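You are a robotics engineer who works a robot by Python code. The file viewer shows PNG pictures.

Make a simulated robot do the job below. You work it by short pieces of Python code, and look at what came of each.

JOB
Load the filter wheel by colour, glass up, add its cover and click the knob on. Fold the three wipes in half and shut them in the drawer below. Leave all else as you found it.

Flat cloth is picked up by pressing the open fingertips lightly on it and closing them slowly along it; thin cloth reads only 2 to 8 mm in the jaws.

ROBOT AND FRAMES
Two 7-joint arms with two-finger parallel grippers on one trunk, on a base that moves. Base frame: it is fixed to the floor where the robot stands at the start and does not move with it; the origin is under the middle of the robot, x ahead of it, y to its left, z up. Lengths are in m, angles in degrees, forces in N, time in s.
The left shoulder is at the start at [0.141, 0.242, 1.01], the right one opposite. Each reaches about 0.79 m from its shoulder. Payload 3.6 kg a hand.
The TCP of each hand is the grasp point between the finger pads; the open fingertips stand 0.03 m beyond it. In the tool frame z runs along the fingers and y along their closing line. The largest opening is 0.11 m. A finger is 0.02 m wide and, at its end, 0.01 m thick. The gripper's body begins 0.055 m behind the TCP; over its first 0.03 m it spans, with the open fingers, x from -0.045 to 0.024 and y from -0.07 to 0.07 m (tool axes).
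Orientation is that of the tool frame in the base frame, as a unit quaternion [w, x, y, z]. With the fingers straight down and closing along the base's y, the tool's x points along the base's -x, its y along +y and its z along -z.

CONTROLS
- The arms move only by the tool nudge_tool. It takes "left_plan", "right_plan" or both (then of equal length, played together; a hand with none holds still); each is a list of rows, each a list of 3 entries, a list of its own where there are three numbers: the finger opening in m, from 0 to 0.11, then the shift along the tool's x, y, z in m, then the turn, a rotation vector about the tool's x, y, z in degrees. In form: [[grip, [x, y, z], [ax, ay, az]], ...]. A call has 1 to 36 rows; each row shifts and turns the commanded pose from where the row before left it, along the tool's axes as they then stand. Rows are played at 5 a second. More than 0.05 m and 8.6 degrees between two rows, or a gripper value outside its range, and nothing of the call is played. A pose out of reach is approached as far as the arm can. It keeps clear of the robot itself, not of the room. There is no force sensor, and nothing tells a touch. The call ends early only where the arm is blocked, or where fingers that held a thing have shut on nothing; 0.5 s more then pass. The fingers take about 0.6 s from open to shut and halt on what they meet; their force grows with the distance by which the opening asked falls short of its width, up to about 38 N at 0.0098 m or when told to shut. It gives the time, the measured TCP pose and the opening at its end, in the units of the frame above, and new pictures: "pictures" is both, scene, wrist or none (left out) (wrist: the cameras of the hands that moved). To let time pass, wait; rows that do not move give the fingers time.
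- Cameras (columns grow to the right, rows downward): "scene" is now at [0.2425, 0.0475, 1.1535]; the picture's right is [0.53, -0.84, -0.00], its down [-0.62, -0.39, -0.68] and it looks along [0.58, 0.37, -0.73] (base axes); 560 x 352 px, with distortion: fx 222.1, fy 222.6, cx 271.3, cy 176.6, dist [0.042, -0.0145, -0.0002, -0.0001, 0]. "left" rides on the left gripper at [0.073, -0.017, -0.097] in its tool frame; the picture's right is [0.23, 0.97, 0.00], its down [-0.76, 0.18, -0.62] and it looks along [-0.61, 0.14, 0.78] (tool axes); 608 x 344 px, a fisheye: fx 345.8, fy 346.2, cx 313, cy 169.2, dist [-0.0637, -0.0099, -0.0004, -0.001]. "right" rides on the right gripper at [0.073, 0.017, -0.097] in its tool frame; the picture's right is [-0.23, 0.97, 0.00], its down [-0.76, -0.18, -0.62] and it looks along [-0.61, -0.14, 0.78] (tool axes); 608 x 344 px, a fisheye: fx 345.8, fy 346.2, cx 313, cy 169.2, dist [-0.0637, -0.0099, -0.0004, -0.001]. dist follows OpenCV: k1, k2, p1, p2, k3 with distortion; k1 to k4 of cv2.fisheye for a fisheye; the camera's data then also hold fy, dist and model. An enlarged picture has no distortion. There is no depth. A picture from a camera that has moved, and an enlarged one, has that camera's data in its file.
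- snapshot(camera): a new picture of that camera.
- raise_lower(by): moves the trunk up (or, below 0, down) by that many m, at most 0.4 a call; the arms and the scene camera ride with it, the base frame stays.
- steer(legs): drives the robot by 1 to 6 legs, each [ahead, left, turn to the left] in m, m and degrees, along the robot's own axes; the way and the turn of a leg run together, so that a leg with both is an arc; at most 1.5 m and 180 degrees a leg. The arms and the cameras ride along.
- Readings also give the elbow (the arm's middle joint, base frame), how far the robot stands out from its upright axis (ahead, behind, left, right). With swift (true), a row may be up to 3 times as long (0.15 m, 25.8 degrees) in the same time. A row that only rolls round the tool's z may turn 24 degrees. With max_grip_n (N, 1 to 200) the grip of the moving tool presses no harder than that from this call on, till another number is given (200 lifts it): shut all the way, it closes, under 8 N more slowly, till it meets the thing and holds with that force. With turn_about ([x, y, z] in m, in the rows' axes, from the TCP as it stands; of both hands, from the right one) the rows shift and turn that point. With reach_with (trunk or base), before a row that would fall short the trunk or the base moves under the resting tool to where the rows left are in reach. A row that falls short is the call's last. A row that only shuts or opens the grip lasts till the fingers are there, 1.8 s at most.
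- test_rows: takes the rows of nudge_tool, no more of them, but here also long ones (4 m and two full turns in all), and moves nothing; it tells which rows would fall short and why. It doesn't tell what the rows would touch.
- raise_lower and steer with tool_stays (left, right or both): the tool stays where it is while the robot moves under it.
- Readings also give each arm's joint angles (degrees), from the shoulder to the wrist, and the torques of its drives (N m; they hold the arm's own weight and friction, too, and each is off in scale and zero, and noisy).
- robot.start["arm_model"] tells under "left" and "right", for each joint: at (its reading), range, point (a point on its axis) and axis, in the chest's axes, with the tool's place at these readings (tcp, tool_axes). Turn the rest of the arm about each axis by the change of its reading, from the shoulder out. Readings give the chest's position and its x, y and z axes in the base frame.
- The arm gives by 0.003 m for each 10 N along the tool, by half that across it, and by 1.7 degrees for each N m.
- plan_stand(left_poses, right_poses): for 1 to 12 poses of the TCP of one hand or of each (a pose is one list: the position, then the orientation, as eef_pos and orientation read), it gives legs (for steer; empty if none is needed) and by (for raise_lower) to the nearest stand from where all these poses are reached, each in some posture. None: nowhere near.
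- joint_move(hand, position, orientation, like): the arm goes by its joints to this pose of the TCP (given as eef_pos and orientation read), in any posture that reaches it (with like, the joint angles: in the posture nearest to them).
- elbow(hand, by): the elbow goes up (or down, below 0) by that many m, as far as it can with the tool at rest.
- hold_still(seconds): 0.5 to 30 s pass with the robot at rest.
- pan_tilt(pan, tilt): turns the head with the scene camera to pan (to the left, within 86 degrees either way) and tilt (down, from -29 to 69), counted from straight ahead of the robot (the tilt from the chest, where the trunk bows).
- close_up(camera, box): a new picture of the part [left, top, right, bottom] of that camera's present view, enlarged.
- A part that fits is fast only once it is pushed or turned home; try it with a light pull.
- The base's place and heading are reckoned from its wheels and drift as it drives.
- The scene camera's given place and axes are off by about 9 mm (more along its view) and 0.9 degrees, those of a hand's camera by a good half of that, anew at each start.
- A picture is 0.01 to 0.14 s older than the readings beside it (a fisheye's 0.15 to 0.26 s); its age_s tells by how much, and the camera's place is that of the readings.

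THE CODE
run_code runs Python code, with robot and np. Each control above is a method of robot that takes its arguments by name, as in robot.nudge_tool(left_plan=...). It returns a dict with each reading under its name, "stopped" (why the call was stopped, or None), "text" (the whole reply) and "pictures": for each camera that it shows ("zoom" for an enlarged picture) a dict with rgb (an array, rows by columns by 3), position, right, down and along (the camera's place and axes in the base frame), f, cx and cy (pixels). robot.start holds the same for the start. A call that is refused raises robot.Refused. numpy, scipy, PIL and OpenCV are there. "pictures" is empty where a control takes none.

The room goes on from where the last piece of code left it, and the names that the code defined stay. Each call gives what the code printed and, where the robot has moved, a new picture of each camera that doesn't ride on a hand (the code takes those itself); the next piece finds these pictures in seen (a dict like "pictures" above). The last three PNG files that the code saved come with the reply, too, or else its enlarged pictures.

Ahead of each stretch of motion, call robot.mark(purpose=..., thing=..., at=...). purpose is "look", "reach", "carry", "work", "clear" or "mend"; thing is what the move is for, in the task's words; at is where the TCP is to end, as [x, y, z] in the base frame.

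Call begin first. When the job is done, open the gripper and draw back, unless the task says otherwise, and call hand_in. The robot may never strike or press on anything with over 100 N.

Request:
begin()

```text
The code runs in /workdir/runs/start0.
clock: 0.0
left_eef_pos: [0.3335, 0.3049, 0.9964]
left_orientation: [0.004, -0.003, 1.0, 0.001]
left_finger_gap: 0.1098
left_joint angles: [15.3, 106.8, 43.2, 138.5, -93.7, 124.7, -163.8]
left_joint torques: [4.89, 8.02, 4.27, -4.23, 0.02, 0.05, 0.03]
left_elbow: [0.171, 0.5349, 1.117]
right_eef_pos: [0.3472, 0.0162, 0.958]
right_orientation: [0.002, 0.001, 1.0, 0.002]
right_finger_gap: 0.1098
right_joint angles: [124.2, 7.1, -73.6, 118.6, -110.8, 121.8, -106.7]
right_joint torques: [9.24, 1.55, 6.25, -1.94, -0.03, 0.01, 0.07]
right_elbow: [0.4419, -0.2521, 1.096]
trunk travel left (down, up): [-0.13, 0.633]
robot x, y, heading: [0.0018, 0.0003, 0.1]
stands out: [0.52, 0.27, 0.61, 0.32]
chest position: [0.1225, 0.0003, 1.0162]
chest axes: [[0.9406, -0.0001, -0.3394], [0.0, 1.0, -0.0002], [0.3394, 0.0002, 0.9406]]
head pan, tilt: [32.3, 46.9]
at 0 s; pictures: scene
```

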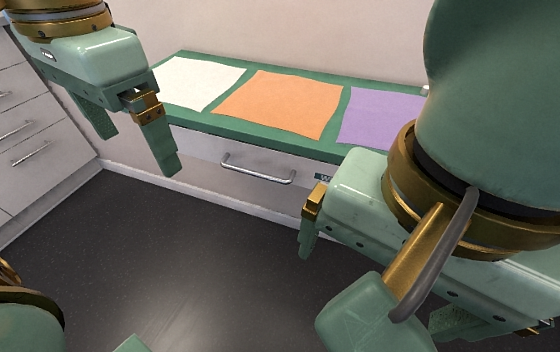

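```python
import os, json
from PIL import Image
print(os.getcwd())
for k,v in robot.start.items():
    if k!='pictures': print(k, v)
def save(p,name,scale=1):
    im=Image.fromarray(p['rgb'])
    if scale!=1: im=im.resize((int(im.width*scale),int(im.height*scale)),Image.LANCZOS)
    im.save(name)
for c in ['scene','left','right']:
    r=robot.snapshot(camera=c)
    p=r['pictures'][c]
    print({k:v for k,v in p.items() if k!='rgb'})
    save(p,c+'.png',2)
```

```text
/workdir/runs/start0
stopped None
text clock: 0.0
left_eef_pos: [0.3335, 0.3049, 0.9964]
left_orientation: [0.004, -0.003, 1.0, 0.001]
left_finger_gap: 0.1098
left_joint angles: [15.3, 106.8, 43.2, 138.5, -93.7, 124.7, -163.8]
left_joint torques: [4.89, 8.02, 4.27, -4.23, 0.02, 0.05, 0.03]
left_elbow: [0.171, 0.5349, 1.117]
right_eef_pos: [0.3472, 0.0162, 0.958]
right_orientation: [0.002, 0.001, 1.0, 0.002]
right_finger_gap: 0.1098
right_joint angles: [124.2, 7.1, -73.6, 118.6, -110.8, 121.8, -106.7]
right_joint torques: [9.24, 1.55, 6.25, -1.94, -0.03, 0.01, 0.07]
right_elbow: [0.4419, -0.2521, 1.096]
trunk travel left (down, up): [-0.13, 0.633]
robot x, y, heading: [0.0018, 0.0003, 0.1]
stands out: [0.52, 0.27, 0.61, 0.32]
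chest position: [0.1225, 0.0003, 1.0162]
chest axes: [[0.9406, -0.0001, -0.3394], [0.0, 1.0, -0.0002], [0.3394, 0.0002, 0.9406]]
head pan, tilt: [32.3, 46.9]
clock 0.0
left_eef_pos [0.3335, 0.3049, 0.9964]
left_orientation [0.004, -0.003, 1.0, 0.001]
left_finger_gap 0.1098
left_joint angles [15.3, 106.8, 43.2, 138.5, -93.7, 124.7, -163.8]
left_joint torques [4.89, 8.02, 4.27, -4.23, 0.02, 0.05, 0.03]
left_elbow [0.171, 0.5349, 1.117]
right_eef_pos [0.3472, 0.0162, 0.958]
right_orientation [0.002, 0.001, 1.0, 0.002]
right_finger_gap 0.1098
right_joint angles [124.2, 7.1, -73.6, 118.6, -110.8, 121.8, -106.7]
right_joint torques [9.24, 1.55, 6.25, -1.94, -0.03, 0.01, 0.07]
right_elbow [0.4419, -0.2521, 1.096]
trunk travel left (down, up) [-0.13, 0.633]
robot x, y, heading [0.0018, 0.0003, 0.1]
stands out [0.52, 0.27, 0.61, 0.32]
chest position [0.1225, 0.0003, 1.0162]
chest axes [[0.9406, -0.0001, -0.3394], [0.0, 1.0, -0.0002], [0.3394, 0.0002, 0.9406]]
head pan, tilt [32.3, 46.9]
arm_model {'left': {'at': [15.31, 106.78, 43.17, 138.54, -93.68, 124.65, -163.82], 'range': [[-66.0, 170.0], [-23.0, 147.0], [-147.0, 147.0], [2.0, 144.0], [-164.0, 164.0], [-164.0, 164.0], [-172.0, 172.0]], 'point': [[0.0193, 0.1735, 0.0001], [0.0193, 0.2415, 0.0001], [0.0121, 0.3311, 0.0262], [0.0109, 0.5345, 0.1111], [0.0586, 0.4705, 0.1656], [0.1386, 0.3043, 0.2316], [0.1576, 0.3044, 0.18]], 'axis': [[0.0001, -1.0, -0.0002], [0.9643, 0.0, 0.2647], [0.0765, -0.9574, -0.2785], [0.8445, 0.2107, -0.4923], [-0.4082, 0.8483, -0.3372], [0.0484, 0.8324, 0.5521], [-0.3461, -0.0013, 0.9382]], 'slides': [False, False, False, False, False, False, False], 'tcp': [0.2043, 0.3046, 0.0534], 'tool_axes': [[-0.9382, -0.0057, -0.3461], [-0.0058, 1.0, -0.0008], [0.3461, 0.0013, -0.9382]]}, 'right': {'at': [124.22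, 7.09, -73.65, 118.6, -110.79, 121.84, -106.75], 'range': [[-66.0, 170.0], [-23.0, 147.0], [-147.0, 147.0], [2.0, 144.0], [-164.0, 164.0], [-164.0, 164.0], [-172.0, 172.0]], 'point': [[0.0193, -0.1739, 0.0001], [0.0193, -0.2419, 0.0001], [0.0961, -0.2534, 0.0523], [0.2735, -0.2527, 0.1831], [0.2525, -0.16, 0.2011], [0.1652, 0.0153, 0.2003], [0.1841, 0.0155, 0.1486]], 'axis': [[0.0001, -1.0, -0.0002], [0.5629, 0.0002, -0.8265], [0.8202, -0.1235, 0.5586], [-0.5688, -0.2795, 0.7735], [-0.4458, 0.8951, -0.0044], [-0.6077, 0.2524, -0.753], [0.3425, 0.0036, -0.9395]], 'slides': [False, False, False, False, False, False, False], 'tcp': [0.2303, 0.016, 0.0218], 'tool_axes': [[-0.9395, 0.0013, -0.3425], [0.0, 1.0, 0.0038], [0.3425, 0.0036, -0.9395]]}}
{'position': array([0.2425, 0.0475, 1.1535]), 'right': array([ 5.347e-01, -8.450e-01, -2.000e-04]), 'down': array([-0.6174, -0.3905, -0.6828]), 'along': array([ 0.577 ,  0.3652, -0.7306]), 'f': 222.1, 'cx': 271.3, 'cy': 176.6, 'fy': 222.6, 'dist': array([ 0.042 , -0.0145, -0.0002, -0.0001,  0.    ]), 'model': 'radial', 'age_s': 0.027}
{'position': array([0.2605, 0.2876, 1.0939]), 'right': array([-0.232 ,  0.9727, -0.0019]), 'down': array([0.7565, 0.1817, 0.6282]), 'along': array([ 0.6115,  0.1443, -0.7781]), 'f': 345.8, 'cx': 313.0, 'cy': 169.2, 'fy': 346.2, 'dist': array([-0.0637, -0.0099, -0.0004, -0.001 ]), 'model': 'fisheye', 'age_s': 0.211}
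{'position': array([0.2738, 0.0334, 1.0543]), 'right': array([0.2291, 0.9734, 0.0029]), 'down': array([ 0.7595, -0.1806,  0.625 ]), 'along': array([ 0.6088, -0.141 , -0.7807]), 'f': 345.8, 'cx': 313.0, 'cy': 169.2, 'fy': 346.2, 'dist': array([-0.0637, -0.0099, -0.0004, -0.001 ]), 'model': 'fisheye', 'age_s': 0.218}
at 0 s; pictures: scene.png, left.png, right.png
```

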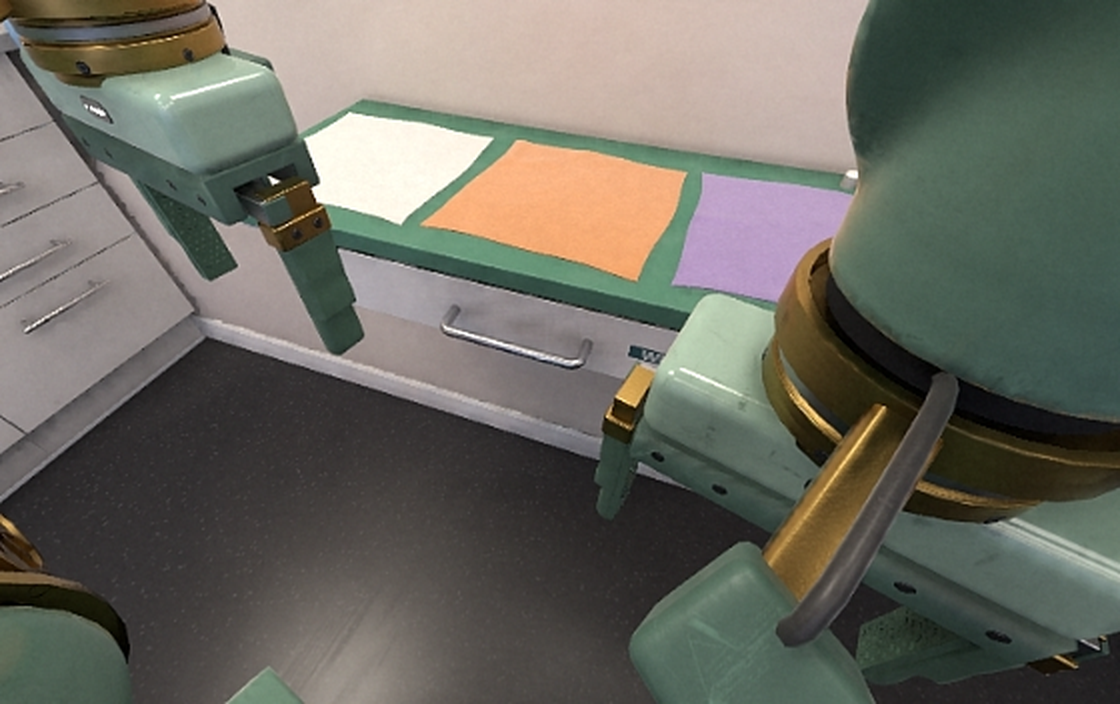

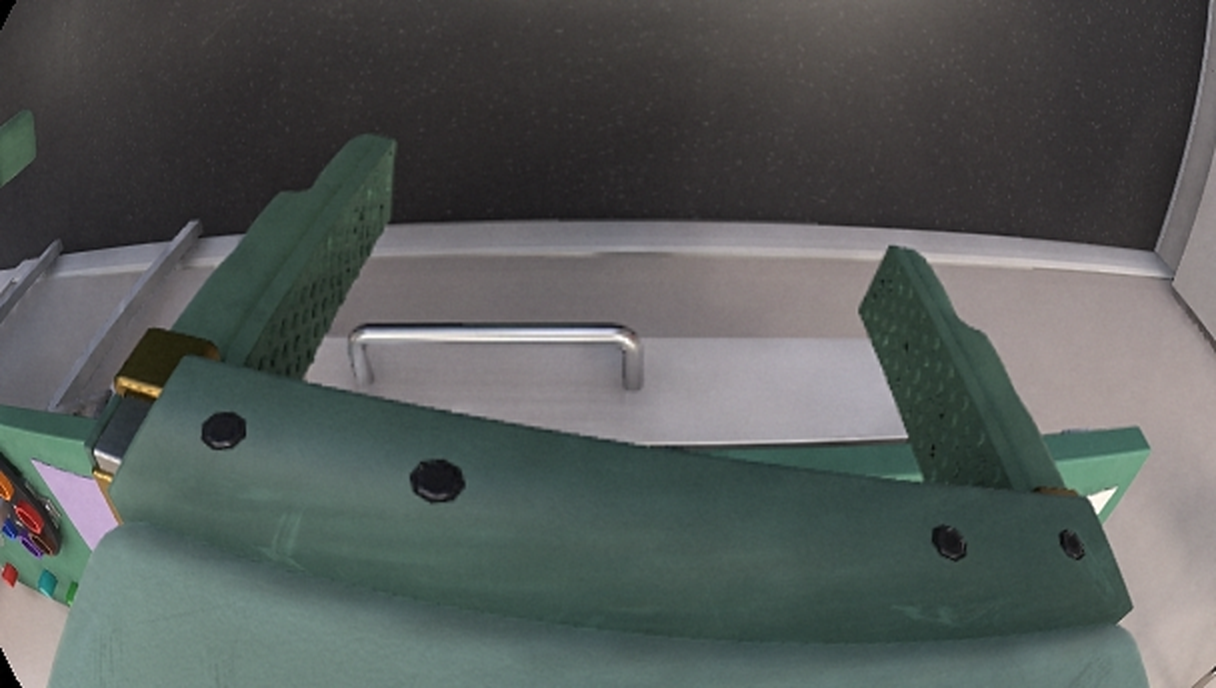

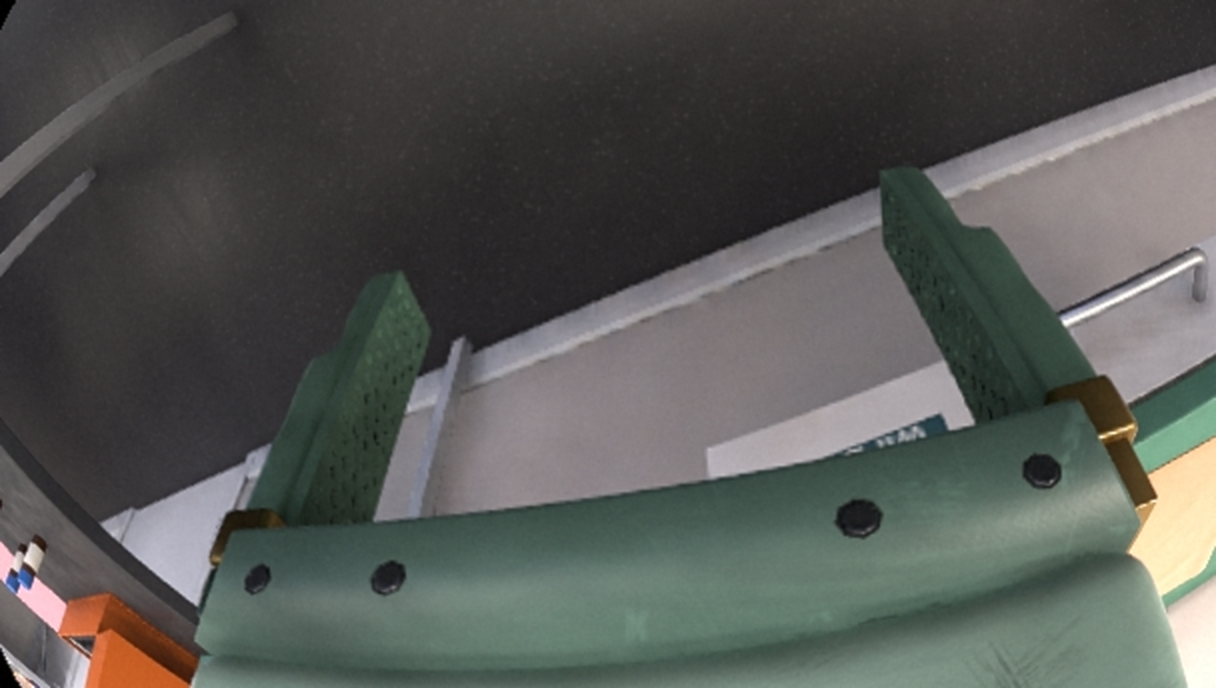

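```python
import cv2
from scipy.spatial.transform import Rotation as Rot, Slerp
from PIL import ImageDraw
def camR(p): return np.stack([p['right'],p['down'],p['along']],1)
def Kof(p): return np.array([[p['f'],0,p['cx']],[0,p.get('fy',p['f']),p['cy']],[0,0,1.]])
def ray(p,uv):
    uv=np.array(uv,float).reshape(-1,1,2)
    m=p.get('model',None); d=p.get('dist',None)
    if m=='fisheye': n=cv2.fisheye.undistortPoints(uv,Kof(p),np.array(d,float))
    elif d is not None and len(d): n=cv2.undistortPoints(uv,Kof(p),np.array(d,float))
    else: n=cv2.undistortPoints(uv,Kof(p),np.zeros(5))
    n=n.reshape(-1,2); v=np.c_[n,np.ones(len(n))]@camR(p).T
    v/=np.linalg.norm(v,axis=1,keepdims=True)
    return v[0] if len(v)==1 else v
def onz(p,uv,z):
    v=ray(p,uv); o=np.array(p['position'])
    if v.ndim==1: return o+v*(z-o[2])/v[2]
    return o+v*((z-o[2])/v[:,2])[:,None]
def proj(p,X):
    X=np.array(X,float).reshape(-1,3); c=(X-p['position'])@camR(p)
    m=p.get('model',None); d=p.get('dist',None)
    if m=='fisheye':
        r=np.hypot(c[:,0],c[:,1]); th=np.arctan2(r,c[:,2])
        td=th*(1+d[0]*th**2+d[1]*th**4+d[2]*th**6+d[3]*th**8)
        s=td/np.maximum(r,1e-12)
        uv=np.c_[p['f']*c[:,0]*s+p['cx'],p['fy']*c[:,1]*s+p['cy']]
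    else:
        uv,_=cv2.projectPoints(c.reshape(-1,1,3),np.zeros(3),np.zeros(3),Kof(p),np.array(d if d is not None and len(d) else np.zeros(5),float)); uv=uv.reshape(-1,2)
    return uv[0] if len(uv)==1 else uv
def tri(obs):
    A=np.zeros((3,3));b=np.zeros(3);L=[]
    for p,uv in obs:
        v=ray(p,uv);M=np.eye(3)-np.outer(v,v);A+=M;b+=M@p['position'];L.append((M,p['position']))
    X=np.linalg.solve(A,b)
    return X,[round(float(np.linalg.norm(M@(X-o))),4) for M,o in L]
np.set_printoptions(precision=4,suppress=True,linewidth=160)
def snap(c): return robot.snapshot(camera=c)['pictures'][c]
S0=snap('scene');L0=snap('left');R0=snap('right')
print('handle left foot',tri([(S0,(227,155)),(L0,(316,192)),(R0,(600,148))]))
print('handle right foot',tri([(S0,(293,172)),(L0,(182,190))]))
print('handle left bend',tri([(S0,(223,164)),(L0,(315,167)),(R0,(599,128))]))
print('handle right bend',tri([(S0,(290,182)),(L0,(178,167))]))
for z in (0.75,0.8,0.85):
  print(z,onz(S0,[(211,112),(259,70),(343,86),(319,140),(337,143),(351,87),(181,50)],z))
```

```text
handle left foot (array([0.5237, 0.3529, 0.8003]), [0.0018, 0.0005, 0.0014])
handle right foot (array([0.5631, 0.1925, 0.7968]), [0.0007, 0.0007])
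handle left bend (array([0.4954, 0.3444, 0.7948]), [0.0041, 0.0027, 0.0021])
handle right bend (array([0.5361, 0.1855, 0.7898]), [0.0015, 0.0015])
0.75 [[0.7043 0.5811 0.75  ]
 [1.0768 0.6399 0.75  ]
 [1.1251 0.2711 0.75  ]
 [0.7595 0.2094 0.75  ]
 [0.774  0.1599 0.75  ]
 [1.133  0.2416 0.75  ]
 [1.0623 1.1136 0.75  ]]
0.8 [[0.6471 0.515  0.8   ]
 [0.9734 0.5665 0.8   ]
 [1.0158 0.2434 0.8   ]
 [0.6954 0.1893 0.8   ]
 [0.7081 0.146  0.8   ]
 [1.0227 0.2175 0.8   ]
 [0.9607 0.9815 0.8   ]]
0.85 [[0.5899 0.4489 0.85  ]
 [0.8701 0.4931 0.85  ]
 [0.9064 0.2157 0.85  ]
 [0.6313 0.1693 0.85  ]
 [0.6423 0.1321 0.85  ]
 [0.9123 0.1935 0.85  ]
 [0.8591 0.8494 0.85  ]]
at 0 s; pictures: none, as the robot has not moved
```

```python
def zoom(c,box,name=None):
    r=robot.close_up(camera=c,box=[int(round(b)) for b in box]); p=r['pictures']['zoom']
    if name: save(p,name)
    return p
Z1=zoom('left',[0,200,90,320],'z1.png'); Z2=zoom('right',[0,200,150,344],'z2.png')
print({k:v for k,v in Z1.items() if k!='rgb'},Z1['rgb'].shape)
for uv in [(0,210),(50,260),(100,305),(45,300),(15,280)]:
    print(uv,ray(R0,uv),onz(R0,uv,0.85),onz(R0,uv,0.75))
for uv in [(14,258),(16,229),(46,274),(0,203),(44,210)]:
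    print(uv,ray(L0,uv),onz(L0,uv,0.87))
```

```text
{'position': array([0.2605, 0.2876, 1.0939]), 'right': array([-0.232 ,  0.9727, -0.0019]), 'down': array([0.7565, 0.1817, 0.6282]), 'along': array([ 0.6115,  0.1443, -0.7781]), 'f': 585.3, 'cx': 1068.8, 'cy': 14.8, 'age_s': 0.211} (608, 608, 3)
(0, 210) [ 0.2297 -0.9012 -0.3676] [ 0.4014 -0.4674  0.85  ] [ 0.4639 -0.7126  0.75  ]
(50, 260) [ 0.4259 -0.8276 -0.3656] [ 0.5118 -0.429   0.85  ] [ 0.6283 -0.6554  0.75  ]
(100, 305) [ 0.5889 -0.7352 -0.3355] [ 0.6324 -0.4143  0.85  ] [ 0.808  -0.6335  0.75  ]
(45, 300) [ 0.4703 -0.8439 -0.2581] [ 0.646  -0.6346  0.85  ] [ 0.8282 -0.9616  0.75  ]
(15, 280) [ 0.3744 -0.8938 -0.2469] [ 0.5836 -0.7062  0.85  ] [ 0.7353 -1.0682  0.75  ]
(14, 258) [ 0.7067 -0.6447 -0.2913] [ 0.8036 -0.2079  0.87  ]
(16, 229) [ 0.6658 -0.6536 -0.36  ] [ 0.6746 -0.1189  0.87  ]
(46, 274) [ 0.7692 -0.5537 -0.3191] [ 0.8003 -0.1009  0.87  ]
(0, 203) [ 0.5993 -0.707  -0.3755] [ 0.6179 -0.134   0.87  ]
(44, 210) [ 0.6662 -0.5899 -0.4562] [ 0.5874 -0.0019  0.87  ]
at 0 s; pictures: z1.png, z2.png
```

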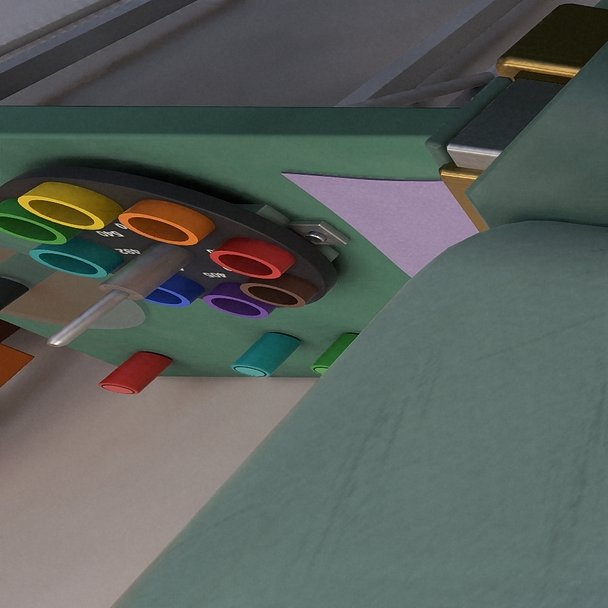

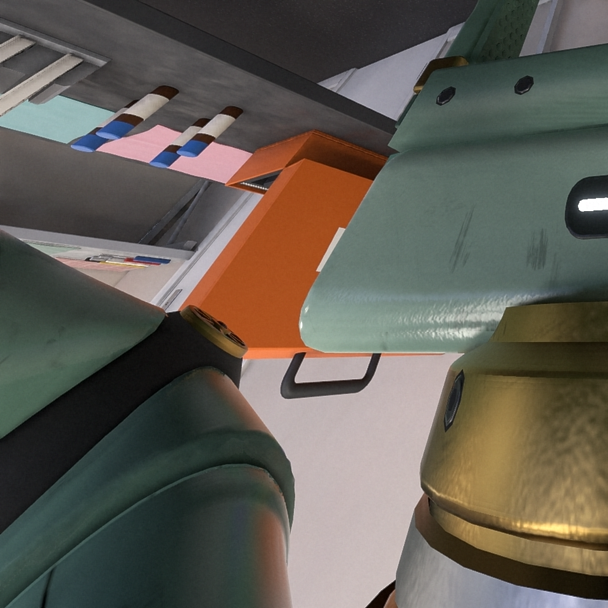

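```python
def q2R(q): return Rot.from_quat([q[1],q[2],q[3],q[0]]).as_matrix()
def R2q(R):
    q=Rot.from_matrix(R).as_quat(); return [float(q[3]),float(q[0]),float(q[1]),float(q[2])]
def Rz(a): return Rot.from_euler('z',a,degrees=True).as_matrix()
def Ry(a): return Rot.from_euler('y',a,degrees=True).as_matrix()
def Rx(a): return Rot.from_euler('x',a,degrees=True).as_matrix()
DOWN=np.diag([-1.,1,-1])
def down(yaw=0,pitch=0,roll=0):
    # pitch>0: fingers point forward (away from the camera side)
    return Rz(yaw)@Ry(-pitch)@Rx(roll)@DOWN
ST={'last':robot.start}
CMD={h:[np.array(robot.start[h+'_eef_pos']),q2R(robot.start[h+'_orientation']),0.11] for h in('left','right')}
def pose(h,r=None):
    r=r or ST['last']; return np.array(r[h+'_eef_pos']),q2R(r[h+'_orientation'])
def sync(h=None):
    for k in ([h] if h else ['left','right']):
        CMD[k][0],CMD[k][1]=pose(k)
def rep(r,hs=('left','right')):
    ST['last']=r
    print('t',r['clock'],'stopped:',r['stopped'])
    for h in hs:
        p,R=pose(h,r)
        e=np.degrees(Rot.from_matrix(R@CMD[h][1].T).as_rotvec())
        print(' ',h,p,'err mm',np.round((p-CMD[h][0])*1e3,1),'deg',np.round(e,1),'gap',r[h+'_finger_gap'],'j',r[h+'_joint angles'],'tq',r[h+'_joint torques'])
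    return r
def seg(p0,R0_,g0,p1,R1,g1,v=0.04,w=7.5,n=None):
    ang=np.degrees(np.linalg.norm(Rot.from_matrix(R0_.T@R1).as_rotvec()))
    if n is None: n=max(1,int(np.ceil(max(np.linalg.norm(p1-p0)/v,ang/w)-1e-6)))
    rv=Rot.from_matrix(R0_.T@R1).as_rotvec()
    return [(p0+(p1-p0)*(i/n),R0_@Rot.from_rotvec(rv*i/n).as_matrix(),g0+(g1-g0)*i/n) for i in range(1,n+1)]
def path(h,wps,start=None):
    # wps: dicts p,R,g,v,w,n
    p,R,g=start or CMD[h]; out=[]
    for w in wps:
        p1=np.array(w.get('p',p),float); 
        if 'd' in w: p1=p+np.array(w['d'],float)
        R1=w.get('R',R); g1=w.get('g',g)
        out+=seg(p,R,g,p1,R1,g1,w.get('v',0.04),w.get('w',7.5),w.get('n'))
        p,R,g=p1,R1,g1
    return out
def torows(h,poses,start=None):
    p,R,g=start or CMD[h]; rows=[]
    for p1,R1,g1 in poses:
        rows.append([float(np.clip(g1,0,0.11)),[float(x) for x in R.T@(p1-p)],[float(x) for x in np.degrees(Rot.from_matrix(R.T@R1).as_rotvec())]])
        p,R=p1,R1
    return rows
def play(left=None,right=None,pictures='none',quiet=False,**kw):
    P={k:list(v) for k,v in (('left',left),('right',right)) if v}
    n=max(len(v) for v in P.values())
    for k in P: P[k]+= [P[k][-1]]*(n-len(P[k]))
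    r=None
    for i in range(0,n,36):
        a={k+'_plan':torows(k,v[i:i+36]) for k,v in P.items()}
        r=robot.nudge_tool(pictures=pictures if i+36>=n else 'none',**a,**kw)
        for k,v in P.items(): CMD[k]=list(v[min(i+36,n)-1])
        ST['last']=r
        if r['stopped']:
            print(r['text']); break
    if not quiet or r['stopped']: rep(r,tuple(P))
    return r
def go(h,*wps,**kw): return play(**{h:path(h,wps)},**kw)
def test(h,poses,start=None):
    r=robot.test_rows(**{h+'_plan':torows(h,poses,start)}); print(r['text']); return r
tgt=[0.40,-0.33,1.06]
test('right',path('right',[dict(p=tgt,R=down(14))]))
```

```text
right hand would fall short: row 9, 10 (row 9: joint 1, 7 at its end (1 is at the shoulder); short by 0.037 m and 1.0 degrees; another posture of the arm reaches the last pose; with reach_with the robot looks for a place from which the rows are in reach)
at 0 s; pictures: scene
```

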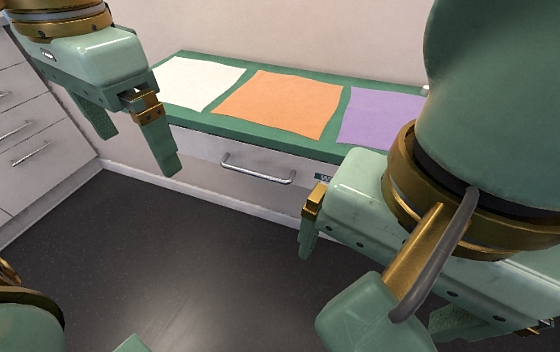

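```python
from scipy.optimize import least_squares
AM=robot.start['arm_model']
def chest(r=None):
    r=r or ST['last']; return np.array(r['chest position']),np.array(r['chest axes']).T
def rotm(a,t):
    K=np.array([[0,-a[2],a[1]],[a[2],0,-a[0]],[-a[1],a[0],0]]); return np.eye(3)+np.sin(t)*K+(1-np.cos(t))*K@K
_M={}
for h in AM:
    m=AM[h]; ax=np.array(m['axis']); ax/=np.linalg.norm(ax,axis=1,keepdims=True)
    U,_,Vt=np.linalg.svd(np.array(m['tool_axes']).T)
    _M[h]=(np.array(m['at']),np.array(m['point']),ax,np.array(m['tcp']),U@Vt,np.array(m['range']))
def fk(h,q,ch=None,full=False):
    at,pt,ax,tcp,TR,rg=_M[h]; cp,cR=ch or chest()
    R=cR.copy();t=cp.copy();pts=[];axs=[]
    for i in range(7):
        pts.append(R@pt[i]+t); axs.append(R@ax[i])
        Ri=rotm(ax[i],np.radians(q[i]-at[i])); t=t+R@(pt[i]-Ri@pt[i]); R=R@Ri
    if full: return R@tcp+t,R@TR,np.array(pts),np.array(axs)
    return R@tcp+t,R@TR
def jac(h,q,ch=None):
    p,R,pts,axs=fk(h,q,ch,True); return np.vstack([np.cross(axs,p-pts).T,axs.T])
def ik(h,p,R,q0,ch=None,reg=1e-4):
    rg=_M[h][5]; q0=np.clip(np.array(q0,float),rg[:,0]+1.1,rg[:,1]-1.1)
    def f(q):
        a,B=fk(h,q,ch); return np.r_[(a-p)*10,Rot.from_matrix(B@R.T).as_rotvec()*2,(q-q0)*reg]
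    s=least_squares(f,q0,bounds=(rg[:,0]+1,rg[:,1]-1),max_nfev=60)
    return s.x,np.linalg.norm(f(s.x)[:6])
def iks(h,p,R,ch=None,n=40,seed=0):
    rg=_M[h][5]; rs=np.random.RandomState(seed); out=[]
    for i in range(n):
        q,e=ik(h,np.array(p),R,rs.uniform(rg[:,0],rg[:,1]),ch,1e-5)
        if e<0.005:
            mg=np.minimum(q-rg[:,0],rg[:,1]-q).min(); el=fk(h,q,ch,True)[2][3]
            out.append((mg,q,el))
    out.sort(key=lambda x:-x[0]); return out
for h in AM: print(fk(h,robot.start[h+'_joint angles'])[0])
for mg,q,el in iks('right',[0.45,-0.33,1.04],down(14))[:16]: print(round(mg),np.round(q),el)
print()
for mg,q,el in iks('right',[0.65,-0.15,0.92],down(14))[:16]: print(round(mg),np.round(q),el)
for t in ([0.42,-0.22,0.98],[0.45,-0.3,1.0],[0.5,-0.3,1.02]):
  for yw in (0,14,40): 
    print(t,yw,end=' ');test('right',path('right',[dict(p=t,R=down(yw))]))
```

```text
[0.3329 0.305  0.9972]
[0.3466 0.0165 0.9587]
15 [ 148.   65.  -94.  111. -124.  149.  156.] [ 0.2641 -0.5135  1.105 ]
14 [ 154.   65. -101.  111. -118.  143.  158.] [ 0.2567 -0.5128  1.1157]
7 [  9. 128.  32. 111. -86. 112. 165.] [ 0.2036 -0.4797  1.2036]
1 [ 18. 146.  10. 111. -62.  92. 158.] [ 0.1753 -0.4119  1.2706]
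1 [ 18. 146.  10. 111. -62.  92. 158.] [ 0.1753 -0.4119  1.2706]

27 [ 115.   23.  -79.   69.  137. -130.   80.] [ 0.438  -0.3352  1.0423]
26 [ 116.   23.  -81.   69.  138. -129.   79.] [ 0.4373 -0.3358  1.0464]
25 [ 120.   23.  -88.   69.  139. -122.   75.] [ 0.4342 -0.3373  1.0637]
24 [ 122.   23.  -93.   69.  140. -119.   72.] [ 0.4322 -0.3372  1.0738]
21 [ 109.   21.  -67.   69.  137. -143.   89.] [ 0.4421 -0.3273  1.0143]
6 [ 103.   18.  -57.   69.  140. -158.   99.] [ 0.4447 -0.3153  0.9903]
1 [ 121.   23.  -89.   69. -124.  121.  171.] [ 0.4338 -0.3374  1.0657]
[0.42, -0.22, 0.98] 0 every row is in reach
[0.42, -0.22, 0.98] 14 every row is in reach
[0.42, -0.22, 0.98] 40 right hand would fall short: row 6, 7 (row 6: joint 7 at its end (1 is at the shoulder); short by 0.004 m and 1.0 degrees; another posture of the arm reaches the last pose; with reach_with the robot looks for a place from which the rows are in reach)
[0.45, -0.3, 1.0] 0 every row is in reach
[0.45, -0.3, 1.0] 14 right hand would fall short: row 9 (row 9: joint 1, 7 at its end (1 is at the shoulder); short by 0.038 m and 2.0 degrees; another posture of the arm reaches the last pose; with reach_with the robot looks for a place from which the rows are in reach)
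[0.45, -0.3, 1.0] 40 right hand would fall short: row 7, 8, 9 (row 7: joint 7 at its end (1 is at the shoulder); short by 0.031 m and 4.0 degrees; another posture of the arm reaches the last pose; with reach_with the robot looks for a place from which the rows are in reach)
[0.5, -0.3, 1.02] 0 right hand would fall short: row 9 (row 9: joint 1, 7 at its end (1 is at the shoulder); short by 0.014 m and 0.0 degrees; another posture of the arm reaches the last pose; with reach_with the robot looks for a place from which the rows are in reach)
[0.5, -0.3, 1.02] 14 right hand would fall short: row 8, 9 (row 8: joint 7 at its end (1 is at the shoulder); short by 0.026 m and 1.0 degrees; another posture of the arm reaches the last pose; with reach_with the robot looks for a place from which the rows are in reach)
[0.5, -0.3, 1.02] 40 right hand would fall short: row 6, 7, 8, 9 (row 6: joint 7 at its end (1 is at the shoulder); short by 0.008 m and 1.0 degrees; another posture of the arm reaches the last pose; with reach_with the robot looks for a place from which the rows are in reach)
at 0 s; pictures: scene
```

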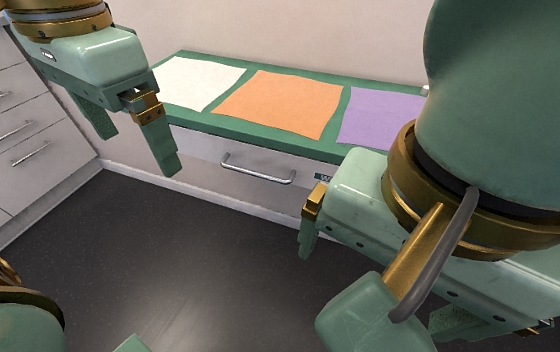

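```python
for zc,bow in ((1.15,15),(1.25,10),(1.35,5)):
  ch=(np.array([0.08,0,zc]),Ry(bow))
  for t in ([0.40,-0.2,0.92],[0.55,-0.15,0.90],[0.68,-0.1,0.9],[0.55,0.1,0.9]):
    s=iks('right',t,down(0),ch,n=24)
    a=[x for x in s if x[1][5]>0][:1]+[x for x in s if x[1][5]<0][:1]
    print(zc,t,[(round(mg),np.round(q).astype(int).tolist(),np.round(el,2).tolist()) for mg,q,el in a])
print(robot.plan_stand(right_poses=[[0.72,-0.18,0.92]+R2q(down(14)),[0.88,-0.15,0.9]+R2q(down(14))])['text'])
```

```text
1.15 [0.4, -0.2, 0.92] [(14, [95, 53, -86, 130, -133, 111, -139], [0.31, -0.47, 1.11]), (14, [71, 48, -58, 130, 128, -138, 126], [0.29, -0.46, 1.03])]
1.15 [0.55, -0.15, 0.9] [(22, [105, 31, -100, 91, -120, 96, -150], [0.38, -0.38, 1.14]), (46, [88, 31, -75, 91, 115, -118, 97], [0.37, -0.38, 1.07])]
1.15 [0.68, -0.1, 0.9] [(9, [89, -14, 2, 20, 135, 117, 153], [0.4, -0.17, 1.09]), (18, [95, -5, -62, 20, 95, -110, 58], [0.4, -0.19, 1.1])]
1.15 [0.55, 0.1, 0.9] [(10, [94, -13, -82, 50, -141, 111, -154], [0.39, -0.14, 1.09]), (10, [98, -13, -91, 50, 117, -105, 96], [0.39, -0.14, 1.11])]
1.25 [0.4, -0.2, 0.92] [(20, [88, 50, -104, 124, -137, 90, -129], [0.31, -0.46, 1.19]), (20, [37, 39, -43, 124, 106, -143, 114], [0.23, -0.42, 1.03])]
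1.25 [0.55, -0.15, 0.9] [(27, [100, 25, -120, 84, -106, 71, -141], [0.39, -0.35, 1.23]), (48, [63, 25, -63, 84, 95, -116, 88], [0.34, -0.35, 1.08])]
1.25 [0.68, -0.1, 0.9] []
1.25 [0.55, 0.1, 0.9] [(5, [78, -18, -83, 37, -144, 98, -154], [0.37, -0.12, 1.14]), (5, [82, -18, -93, 37, 105, -93, 85], [0.37, -0.12, 1.16])]
1.35 [0.4, -0.2, 0.92] [(25, [77, 43, -116, 112, -139, 72, -121], [0.33, -0.44, 1.26]), (32, [19, 33, -41, 112, 77, -123, 88], [0.19, -0.4, 1.09])]
1.35 [0.55, -0.15, 0.9] [(28, [78, 20, -115, 69, -113, 66, -144], [0.39, -0.33, 1.25]), (38, [44, 15, -49, 69, 71, -107, 70], [0.31, -0.3, 1.12])]
1.35 [0.68, -0.1, 0.9] []
1.35 [0.55, 0.1, 0.9] []
legs: [[0.3, 0.0, 0.0]]
by: 0.0
at 0 s; pictures: scene
```

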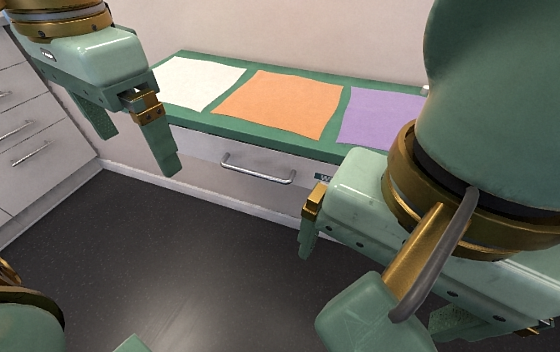

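```python
robot.mark(purpose='look',thing='filter wheel and its parts',at=[0.347,0.016,0.958])
r=robot.raise_lower(by=0.25,tool_stays='both'); rep(r); print(r['text'])
r=robot.pan_tilt(pan=-8,tilt=35); ST['last']=r
S1=r['pictures']['scene']; save(S1,'s.png',2); print({k:v for k,v in S1.items() if k!='rgb'})
```

```text
t 4.4 stopped: None
  left [0.3333 0.3045 0.9961] err mm [-0.2 -0.4 -0.3] deg [ 0.1  0.1 -0.2] gap 0.1098 j [-49.0, 118.2, 29.9, 132.1, -115.6, 69.4, -135.5] tq [9.84, 4.74, 5.33, -0.05, 0.04, 0.09, 0.05]
  right [0.347  0.0161 0.9577] err mm [-0.2 -0.1 -0.3] deg [0.1 0.1 0. ] gap 0.1098 j [86.3, 9.9, -102.8, 106.1, -130.8, 94.0, -109.7] tq [10.52, -1.48, 6.76, 0.67, -0.05, -0.08, 0.04]
clock: 4.4
left_eef_pos: [0.3333, 0.3045, 0.9961]
left_orientation: [0.003, -0.001, 1.0, 0.002]
left_finger_gap: 0.1098
left_joint angles: [-49.0, 118.2, 29.9, 132.1, -115.6, 69.4, -135.5]
left_joint torques: [9.84, 4.74, 5.33, -0.05, 0.04, 0.09, 0.05]
left_elbow: [0.1949, 0.5099, 1.3369]
right_eef_pos: [0.347, 0.0161, 0.9577]
right_orientation: [0.001, 0.001, 1.0, 0.003]
right_finger_gap: 0.1098
right_joint angles: [86.3, 9.9, -102.8, 106.1, -130.8, 94.0, -109.7]
right_joint torques: [10.52, -1.48, 6.76, 0.67, -0.05, -0.08, 0.04]
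right_elbow: [0.3591, -0.267, 1.21]
trunk travel left (down, up): [-0.38, 0.383]
robot x, y, heading: [0.0018, 0.0003, 0.1]
stands out: [0.43, 0.27, 0.59, 0.33]
chest position: [0.0319, 0.0002, 1.2648]
chest axes: [[0.9962, 0.0, -0.0868], [0.0, 1.0, -0.0002], [0.0868, 0.0002, 0.9962]]
head pan, tilt: [32.3, 46.9]
{'position': array([ 0.1483, -0.0135,  1.4301]), 'right': array([-0.1391, -0.9903,  0.0002]), 'down': array([-0.5697,  0.0798, -0.818 ]), 'along': array([ 0.81  , -0.1139, -0.5752]), 'f': 222.1, 'cx': 271.3, 'cy': 176.6, 'fy': 222.6, 'dist': array([ 0.042 , -0.0145, -0.0002, -0.0001,  0.    ]), 'model': 'radial', 'age_s': 0.029}
at 6 s; pictures: scene, s.png
```

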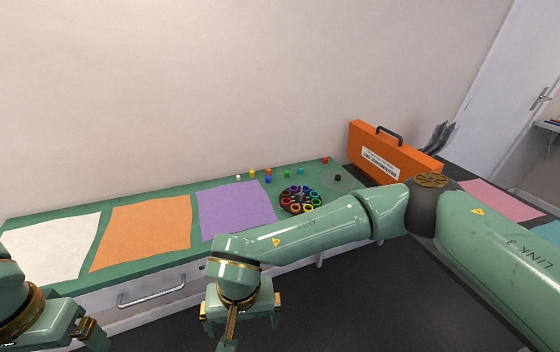

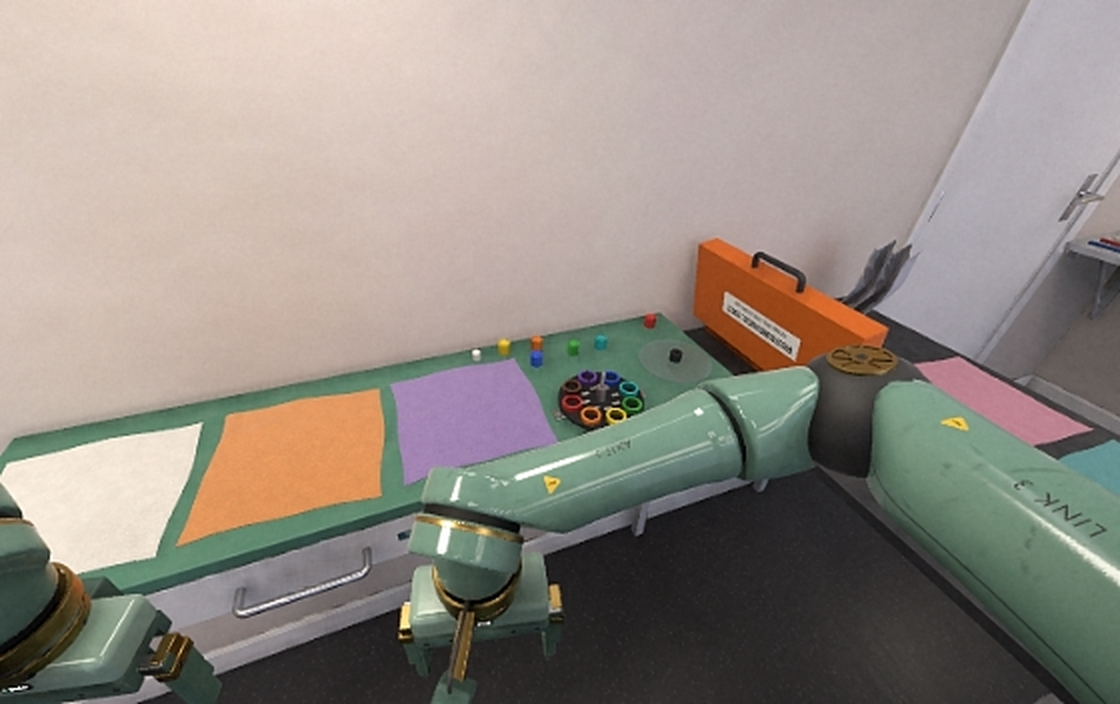

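```python
ZA=zoom('scene',[225,140,365,228],'z1.png'); print(ZA['rgb'].shape,{k:v for k,v in ZA.items() if k!='rgb'})
ZB=zoom('scene',[228,150,318,206],'z2.png')
ZC=zoom('scene',[272,150,362,216],'z3.png')
for a,b in [((211,112),(88.5,273)),((259,70),(113.5,207.5)),((343,86),(190,195)),((319,140),(191,248.5)),((337,143),(202,242)),((351,87),(195.5,191.5)),((247,69),(101,211.5)),((201,112),(78.5,278.5)),((181,50),(7,219))]:
    print(tri([(S0,a),(S1,b)]))
```

```text
(350, 560, 3) {'position': array([ 0.1483, -0.0135,  1.4301]), 'right': array([-0.1391, -0.9903,  0.0002]), 'down': array([-0.5697,  0.0798, -0.818 ]), 'along': array([ 0.81  , -0.1139, -0.5752]), 'f': 887.1, 'cx': 186.4, 'cy': 145.5, 'age_s': 0.029}
(array([0.5603, 0.417 , 0.8746]), [0.0015, 0.0015])
(array([0.8234, 0.4627, 0.8719]), [0.0022, 0.0022])
(array([0.8502, 0.2031, 0.8758]), [0.0017, 0.0017])
(array([0.5943, 0.1598, 0.879 ]), [0.0021, 0.0021])
(array([0.6259, 0.1327, 0.8634]), [0.0042, 0.0042])
(array([0.8882, 0.1902, 0.8612]), [0.002, 0.002])
(array([0.8057, 0.4951, 0.8737]), [0.002, 0.002])
(array([0.5452, 0.4325, 0.8772]), [0.001, 0.001])
(array([0.8097, 0.785 , 0.8744]), [0.0001, 0.0001])
at 6 s; pictures: z1.png, z2.png, z3.png
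```

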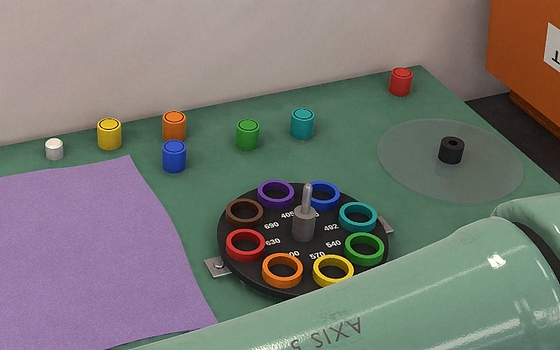

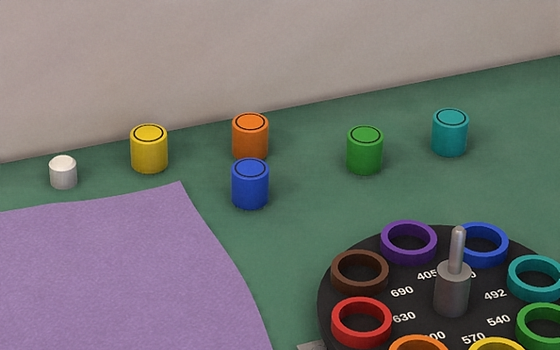

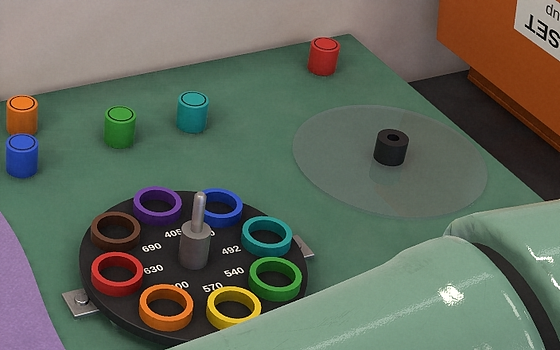

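```python
HZ=0.873
pts={'knob':(63,180),'yellow':(149,162),'orange':(250,150),'blue':(250,198),'green':(365,164),'teal':(450,146)}
for k,v in pts.items(): print(k,onz(ZB,v,HZ))
for k,v in {'red':(323,66),'cover':(391,159),'wheel':(195,262),'corner':(352,35),'edge':(555,220)}.items(): print(k,onz(ZC,v,HZ))
print('front edge',onz(S1,[(73,292),(200,256)],HZ),'back edge',onz(S1,[(7,219),(200,181),(330,156)],HZ))
print('right table',onz(S1,[(415,237),(530,345)],0.80),onz(S1,[(415,237),(530,345)],0.87),onz(S1,[(415,237),(530,345)],0.75))
Za=zoom('scene',[232,160,278,189],'z1.png');Zb=zoom('scene',[280,152,336,187],'z2.png')
Zc=zoom('scene',[330,100,480,260],'z3.png')
```

```text
knob [0.9364 0.0194 0.873 ]
yellow [ 0.9499 -0.0408  0.873 ]
orange [ 0.9548 -0.113   0.873 ]
blue [ 0.8978 -0.1056  0.873 ]
green [ 0.9264 -0.1906  0.873 ]
teal [ 0.94   -0.2551  0.873 ]
red [ 1.0138 -0.3944  0.873 ]
cover [ 0.8688 -0.4007  0.873 ]
wheel [ 0.7682 -0.2139  0.873 ]
corner [ 1.0637 -0.44    0.873 ]
edge [ 0.7773 -0.4928  0.873 ]
front edge [[0.511  0.43   0.873 ]
 [0.5689 0.1344 0.873 ]] back edge [[ 0.8114  0.787   0.873 ]
 [ 0.9427  0.1789  0.873 ]
 [ 1.0691 -0.4396  0.873 ]]
right table [[ 0.6004 -0.5876  0.8   ]
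 [ 0.2729 -0.6437  0.8   ]] [[ 0.5502 -0.5238  0.87  ]
 [ 0.2591 -0.5737  0.87  ]] [[ 0.6363 -0.6332  0.75  ]
 [ 0.2828 -0.6937  0.75  ]]
at 6 s; pictures: z1.png, z2.png, z3.png
```

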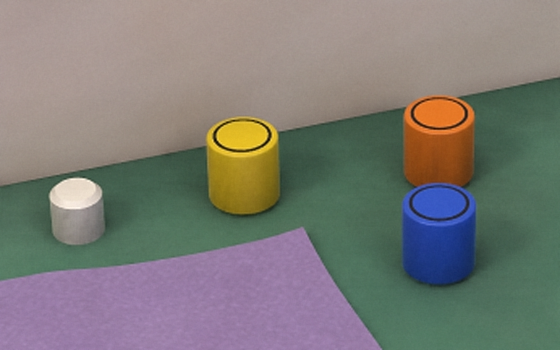

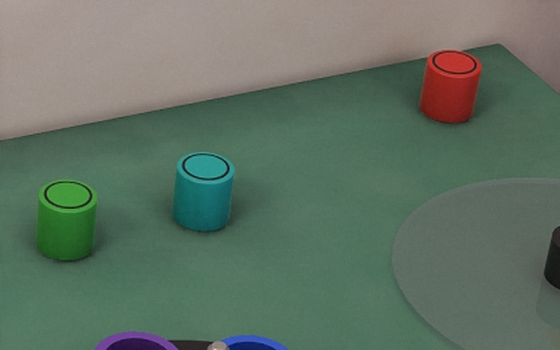

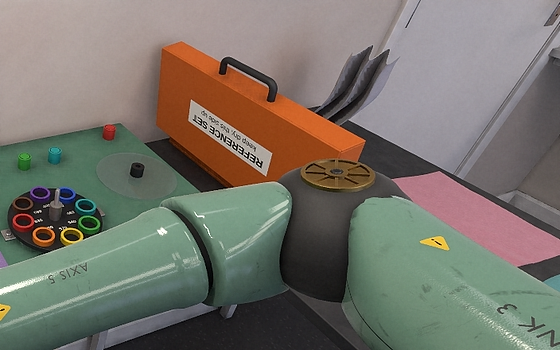

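```python
robot.mark(purpose='look',thing='floor in front of the filter wheel',at=[0.347,0.016,0.958])
r=robot.pan_tilt(pan=-25,tilt=58); ST['last']=r
S2=r['pictures']['scene']; save(S2,'s.png',2); print({k:v for k,v in S2.items() if k!='rgb'})
```

```text
{'position': array([ 0.1193, -0.0317,  1.3948]), 'right': array([-0.4221, -0.9065,  0.0003]), 'down': array([-0.7692,  0.358 , -0.5293]), 'along': array([ 0.4797, -0.2237, -0.8484]), 'f': 222.1, 'cx': 271.3, 'cy': 176.6, 'fy': 222.6, 'dist': array([ 0.042 , -0.0145, -0.0002, -0.0001,  0.    ]), 'model': 'radial', 'age_s': 0.03}
at 7 s; pictures: scene, s.png
```

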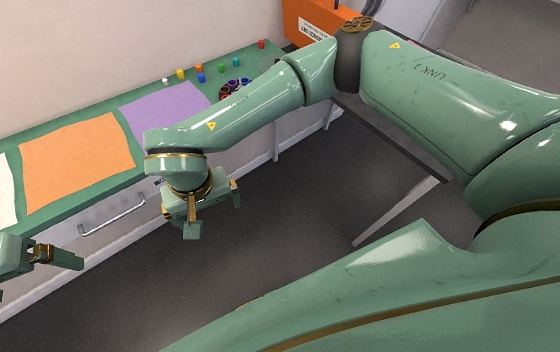

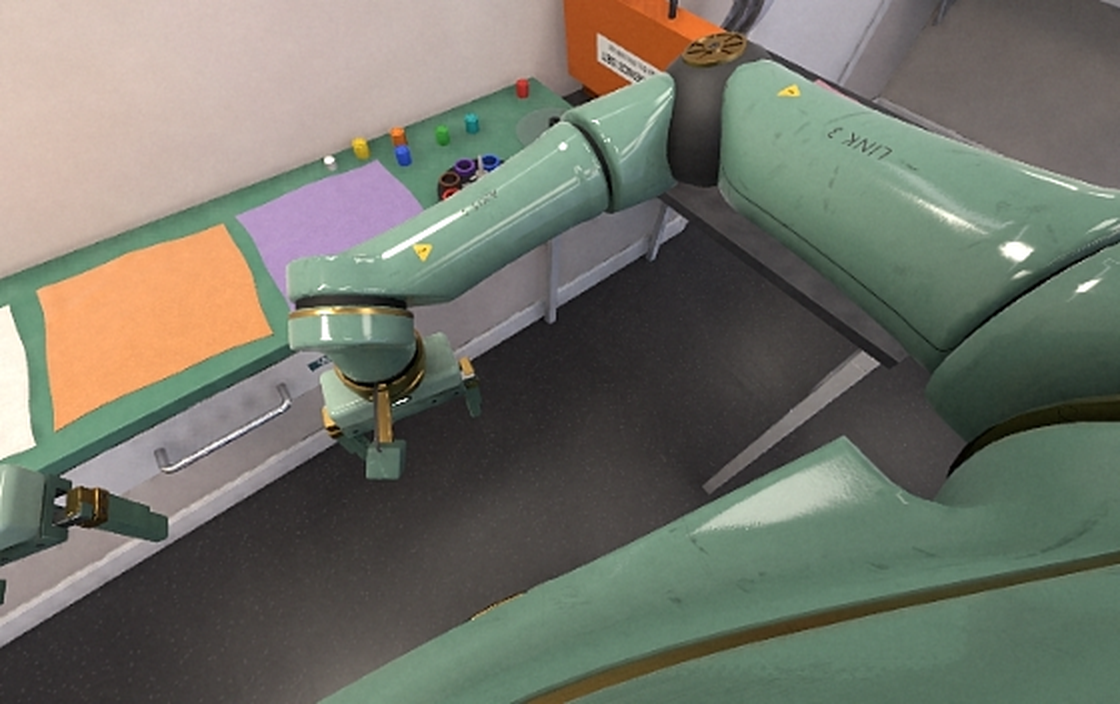

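```python
ANG=11.9
C=Rz(ANG)
def uv(X): return np.array(X)@C
def xy(U): return np.array(U,float)@C.T
print('leg foot',uv(onz(S2,[(355,246)],0)))
print('skirting',uv(onz(S2,[(2,323),(120,245),(240,178),(342,117)],0)))
for z in (0.75,0.8,0.85): print('table edge',z,uv(onz(S2,[(334,97),(447,183)],z)))
print('chest edge',[ray(S2,u) for u in [(423,218),(300,275),(160,351),(250,303)]])
print('case',[uv(tri([(S1,a),(S2,b)])[0]) for a,b in [((347.5,156.5),(284,34))]])
print('wall foot L0',uv(onz(L0,[(250,111),(400,111),(570,123)],0)))
print('left cabinet',uv(onz(S0,[(103,168),(0,250)],0)))
# reach study: robot at (ur,vr) facing the counter
def chest_at(ur,vr,zc=1.265,xc=0.032,bow=5,hd=ANG):
    return (xy([ur,vr,0])+Rz(hd)@np.array([xc,0,zc]),Rz(hd)@Ry(bow))
T={'knob':(0.92,-0.174),'yel':(0.921,-0.236),'blue':(0.857,-0.288),'red':(0.911,-0.595),'cover':(0.768,-0.571),'wheelN':(0.65,-0.368),'wheel':(0.708,-0.368)}
for ur,vr in ((0.30,-0.18),(0.34,-0.18)):
  ch=chest_at(ur,vr)
  for k,t in T.items():
    s=iks('right',xy([*t,0.92]),down(ANG,18),ch,n=14)
    a=[x for x in s if x[1][5]>0][:1]+[x for x in s if x[1][5]<0][:1]
    print(ur,k,[(round(mg),np.round(q).astype(int).tolist(),np.round(uv(el),2).tolist()) for mg,q,el in a])
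```

```text
leg foot [ 0.0955 -0.6888 -0.    ]
skirting [[ 0.9279  1.0611  0.    ]
 [ 0.9673  0.4574  0.    ]
 [ 0.9346 -0.3863  0.    ]
 [ 0.9264 -1.4475  0.    ]]
table edge 0.75 [[ 0.5944 -0.7607  0.75  ]
 [ 0.0644 -0.7459  0.75  ]]
table edge 0.8 [[ 0.5568 -0.7061  0.8   ]
 [ 0.0679 -0.6923  0.8   ]]
table edge 0.85 [[ 0.5193 -0.6514  0.85  ]
 [ 0.0715 -0.6388  0.85  ]]
chest edge [array([ 0.0454, -0.6296, -0.7756]), array([ 0.0802, -0.1664, -0.9828]), array([ 0.0724,  0.3654, -0.928 ]), array([ 0.0765,  0.0548, -0.9956])]
case [array([ 0.7976, -0.6255,  0.9619])]
wall foot L0 [[0.9303 0.0112 0.    ]
 [0.9121 0.5632 0.    ]
 [0.8823 1.4585 0.    ]]
left cabinet [[0.9122 1.5432 0.    ]
 [0.2556 1.537  0.    ]]
0.3 knob [(15, [76, -8, -85, 35, -143, 78, -154], [0.64, -0.35, 1.16]), (14, [70, -9, -67, 35, 66, -84, 68], [0.63, -0.34, 1.15])]
0.3 yel [(25, [89, 2, -119, 51, -108, 62, -141], [0.66, -0.41, 1.22]), (22, [61, -1, -49, 51, 56, -95, 66], [0.62, -0.39, 1.1])]
0.3 blue [(25, [82, 22, -101, 81, -139, 76, -134], [0.64, -0.51, 1.19]), (36, [49, 13, -47, 81, 63, -110, 78], [0.58, -0.47, 1.05])]
0.3 red [(19, [61, -4, 55, 57, 118, 96, 110], [0.62, -0.42, 1.1]), (55, [56, 39, -43, 57, 78, -85, 31], [0.56, -0.6, 1.12])]
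0.3 cover [(19, [80, 69, -102, 103, -132, 61, -153], [0.48, -0.7, 1.22]), (41, [18, 42, -9, 103, 75, -108, 49], [0.43, -0.63, 1.04])]
0.3 wheelN [(11, [1, 6, -15, 133, 124, 142, 141], [0.36, -0.45, 0.95]), (11, [8, 24, -28, 133, 66, -137, 89], [0.39, -0.54, 0.97])]
0.3 wheel [(17, [9, -6, -7, 122, 120, 138, 130], [0.4, -0.39, 0.96]), (22, [22, 29, -35, 122, 69, -128, 90], [0.46, -0.56, 1.0])]
0.34 knob [(22, [86, -1, -110, 57, -124, 71, -133], [0.7, -0.39, 1.2]), (21, [64, -2, -67, 57, 66, -96, 82], [0.66, -0.39, 1.11])]
0.34 yel [(33, [85, 10, -107, 67, -129, 72, -134], [0.7, -0.45, 1.2]), (27, [54, 4, -49, 67, 58, -105, 75], [0.64, -0.42, 1.07])]
0.34 blue [(25, [96, 21, -122, 92, -129, 63, -114], [0.69, -0.51, 1.25]), (40, [45, 17, -49, 92, 66, -116, 86], [0.6, -0.49, 1.04])]
0.34 red [(21, [42, 9, 22, 72, 143, 114, 119], [0.6, -0.48, 1.03]), (67, [46, 44, -36, 72, 77, -90, 38], [0.56, -0.63, 1.1])]
0.34 cover [(20, [68, 75, -91, 111, -138, 64, -152], [0.49, -0.72, 1.22]), (33, [8, 41, -1, 111, 75, -111, 51], [0.43, -0.63, 1.03])]
0.34 wheelN [(5, [-4, 15, -21, 139, 129, 141, 152], [0.37, -0.49, 0.96]), (5, [2, 26, -29, 139, 63, -137, 93], [0.4, -0.55, 0.98])]
0.34 wheel [(15, [3, 4, -14, 129, 124, 141, 139], [0.41, -0.44, 0.95]), (15, [13, 27, -31, 129, 67, -134, 91], [0.46, -0.55, 0.99])]
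at 7 s; pictures: none, as the robot has not moved
```

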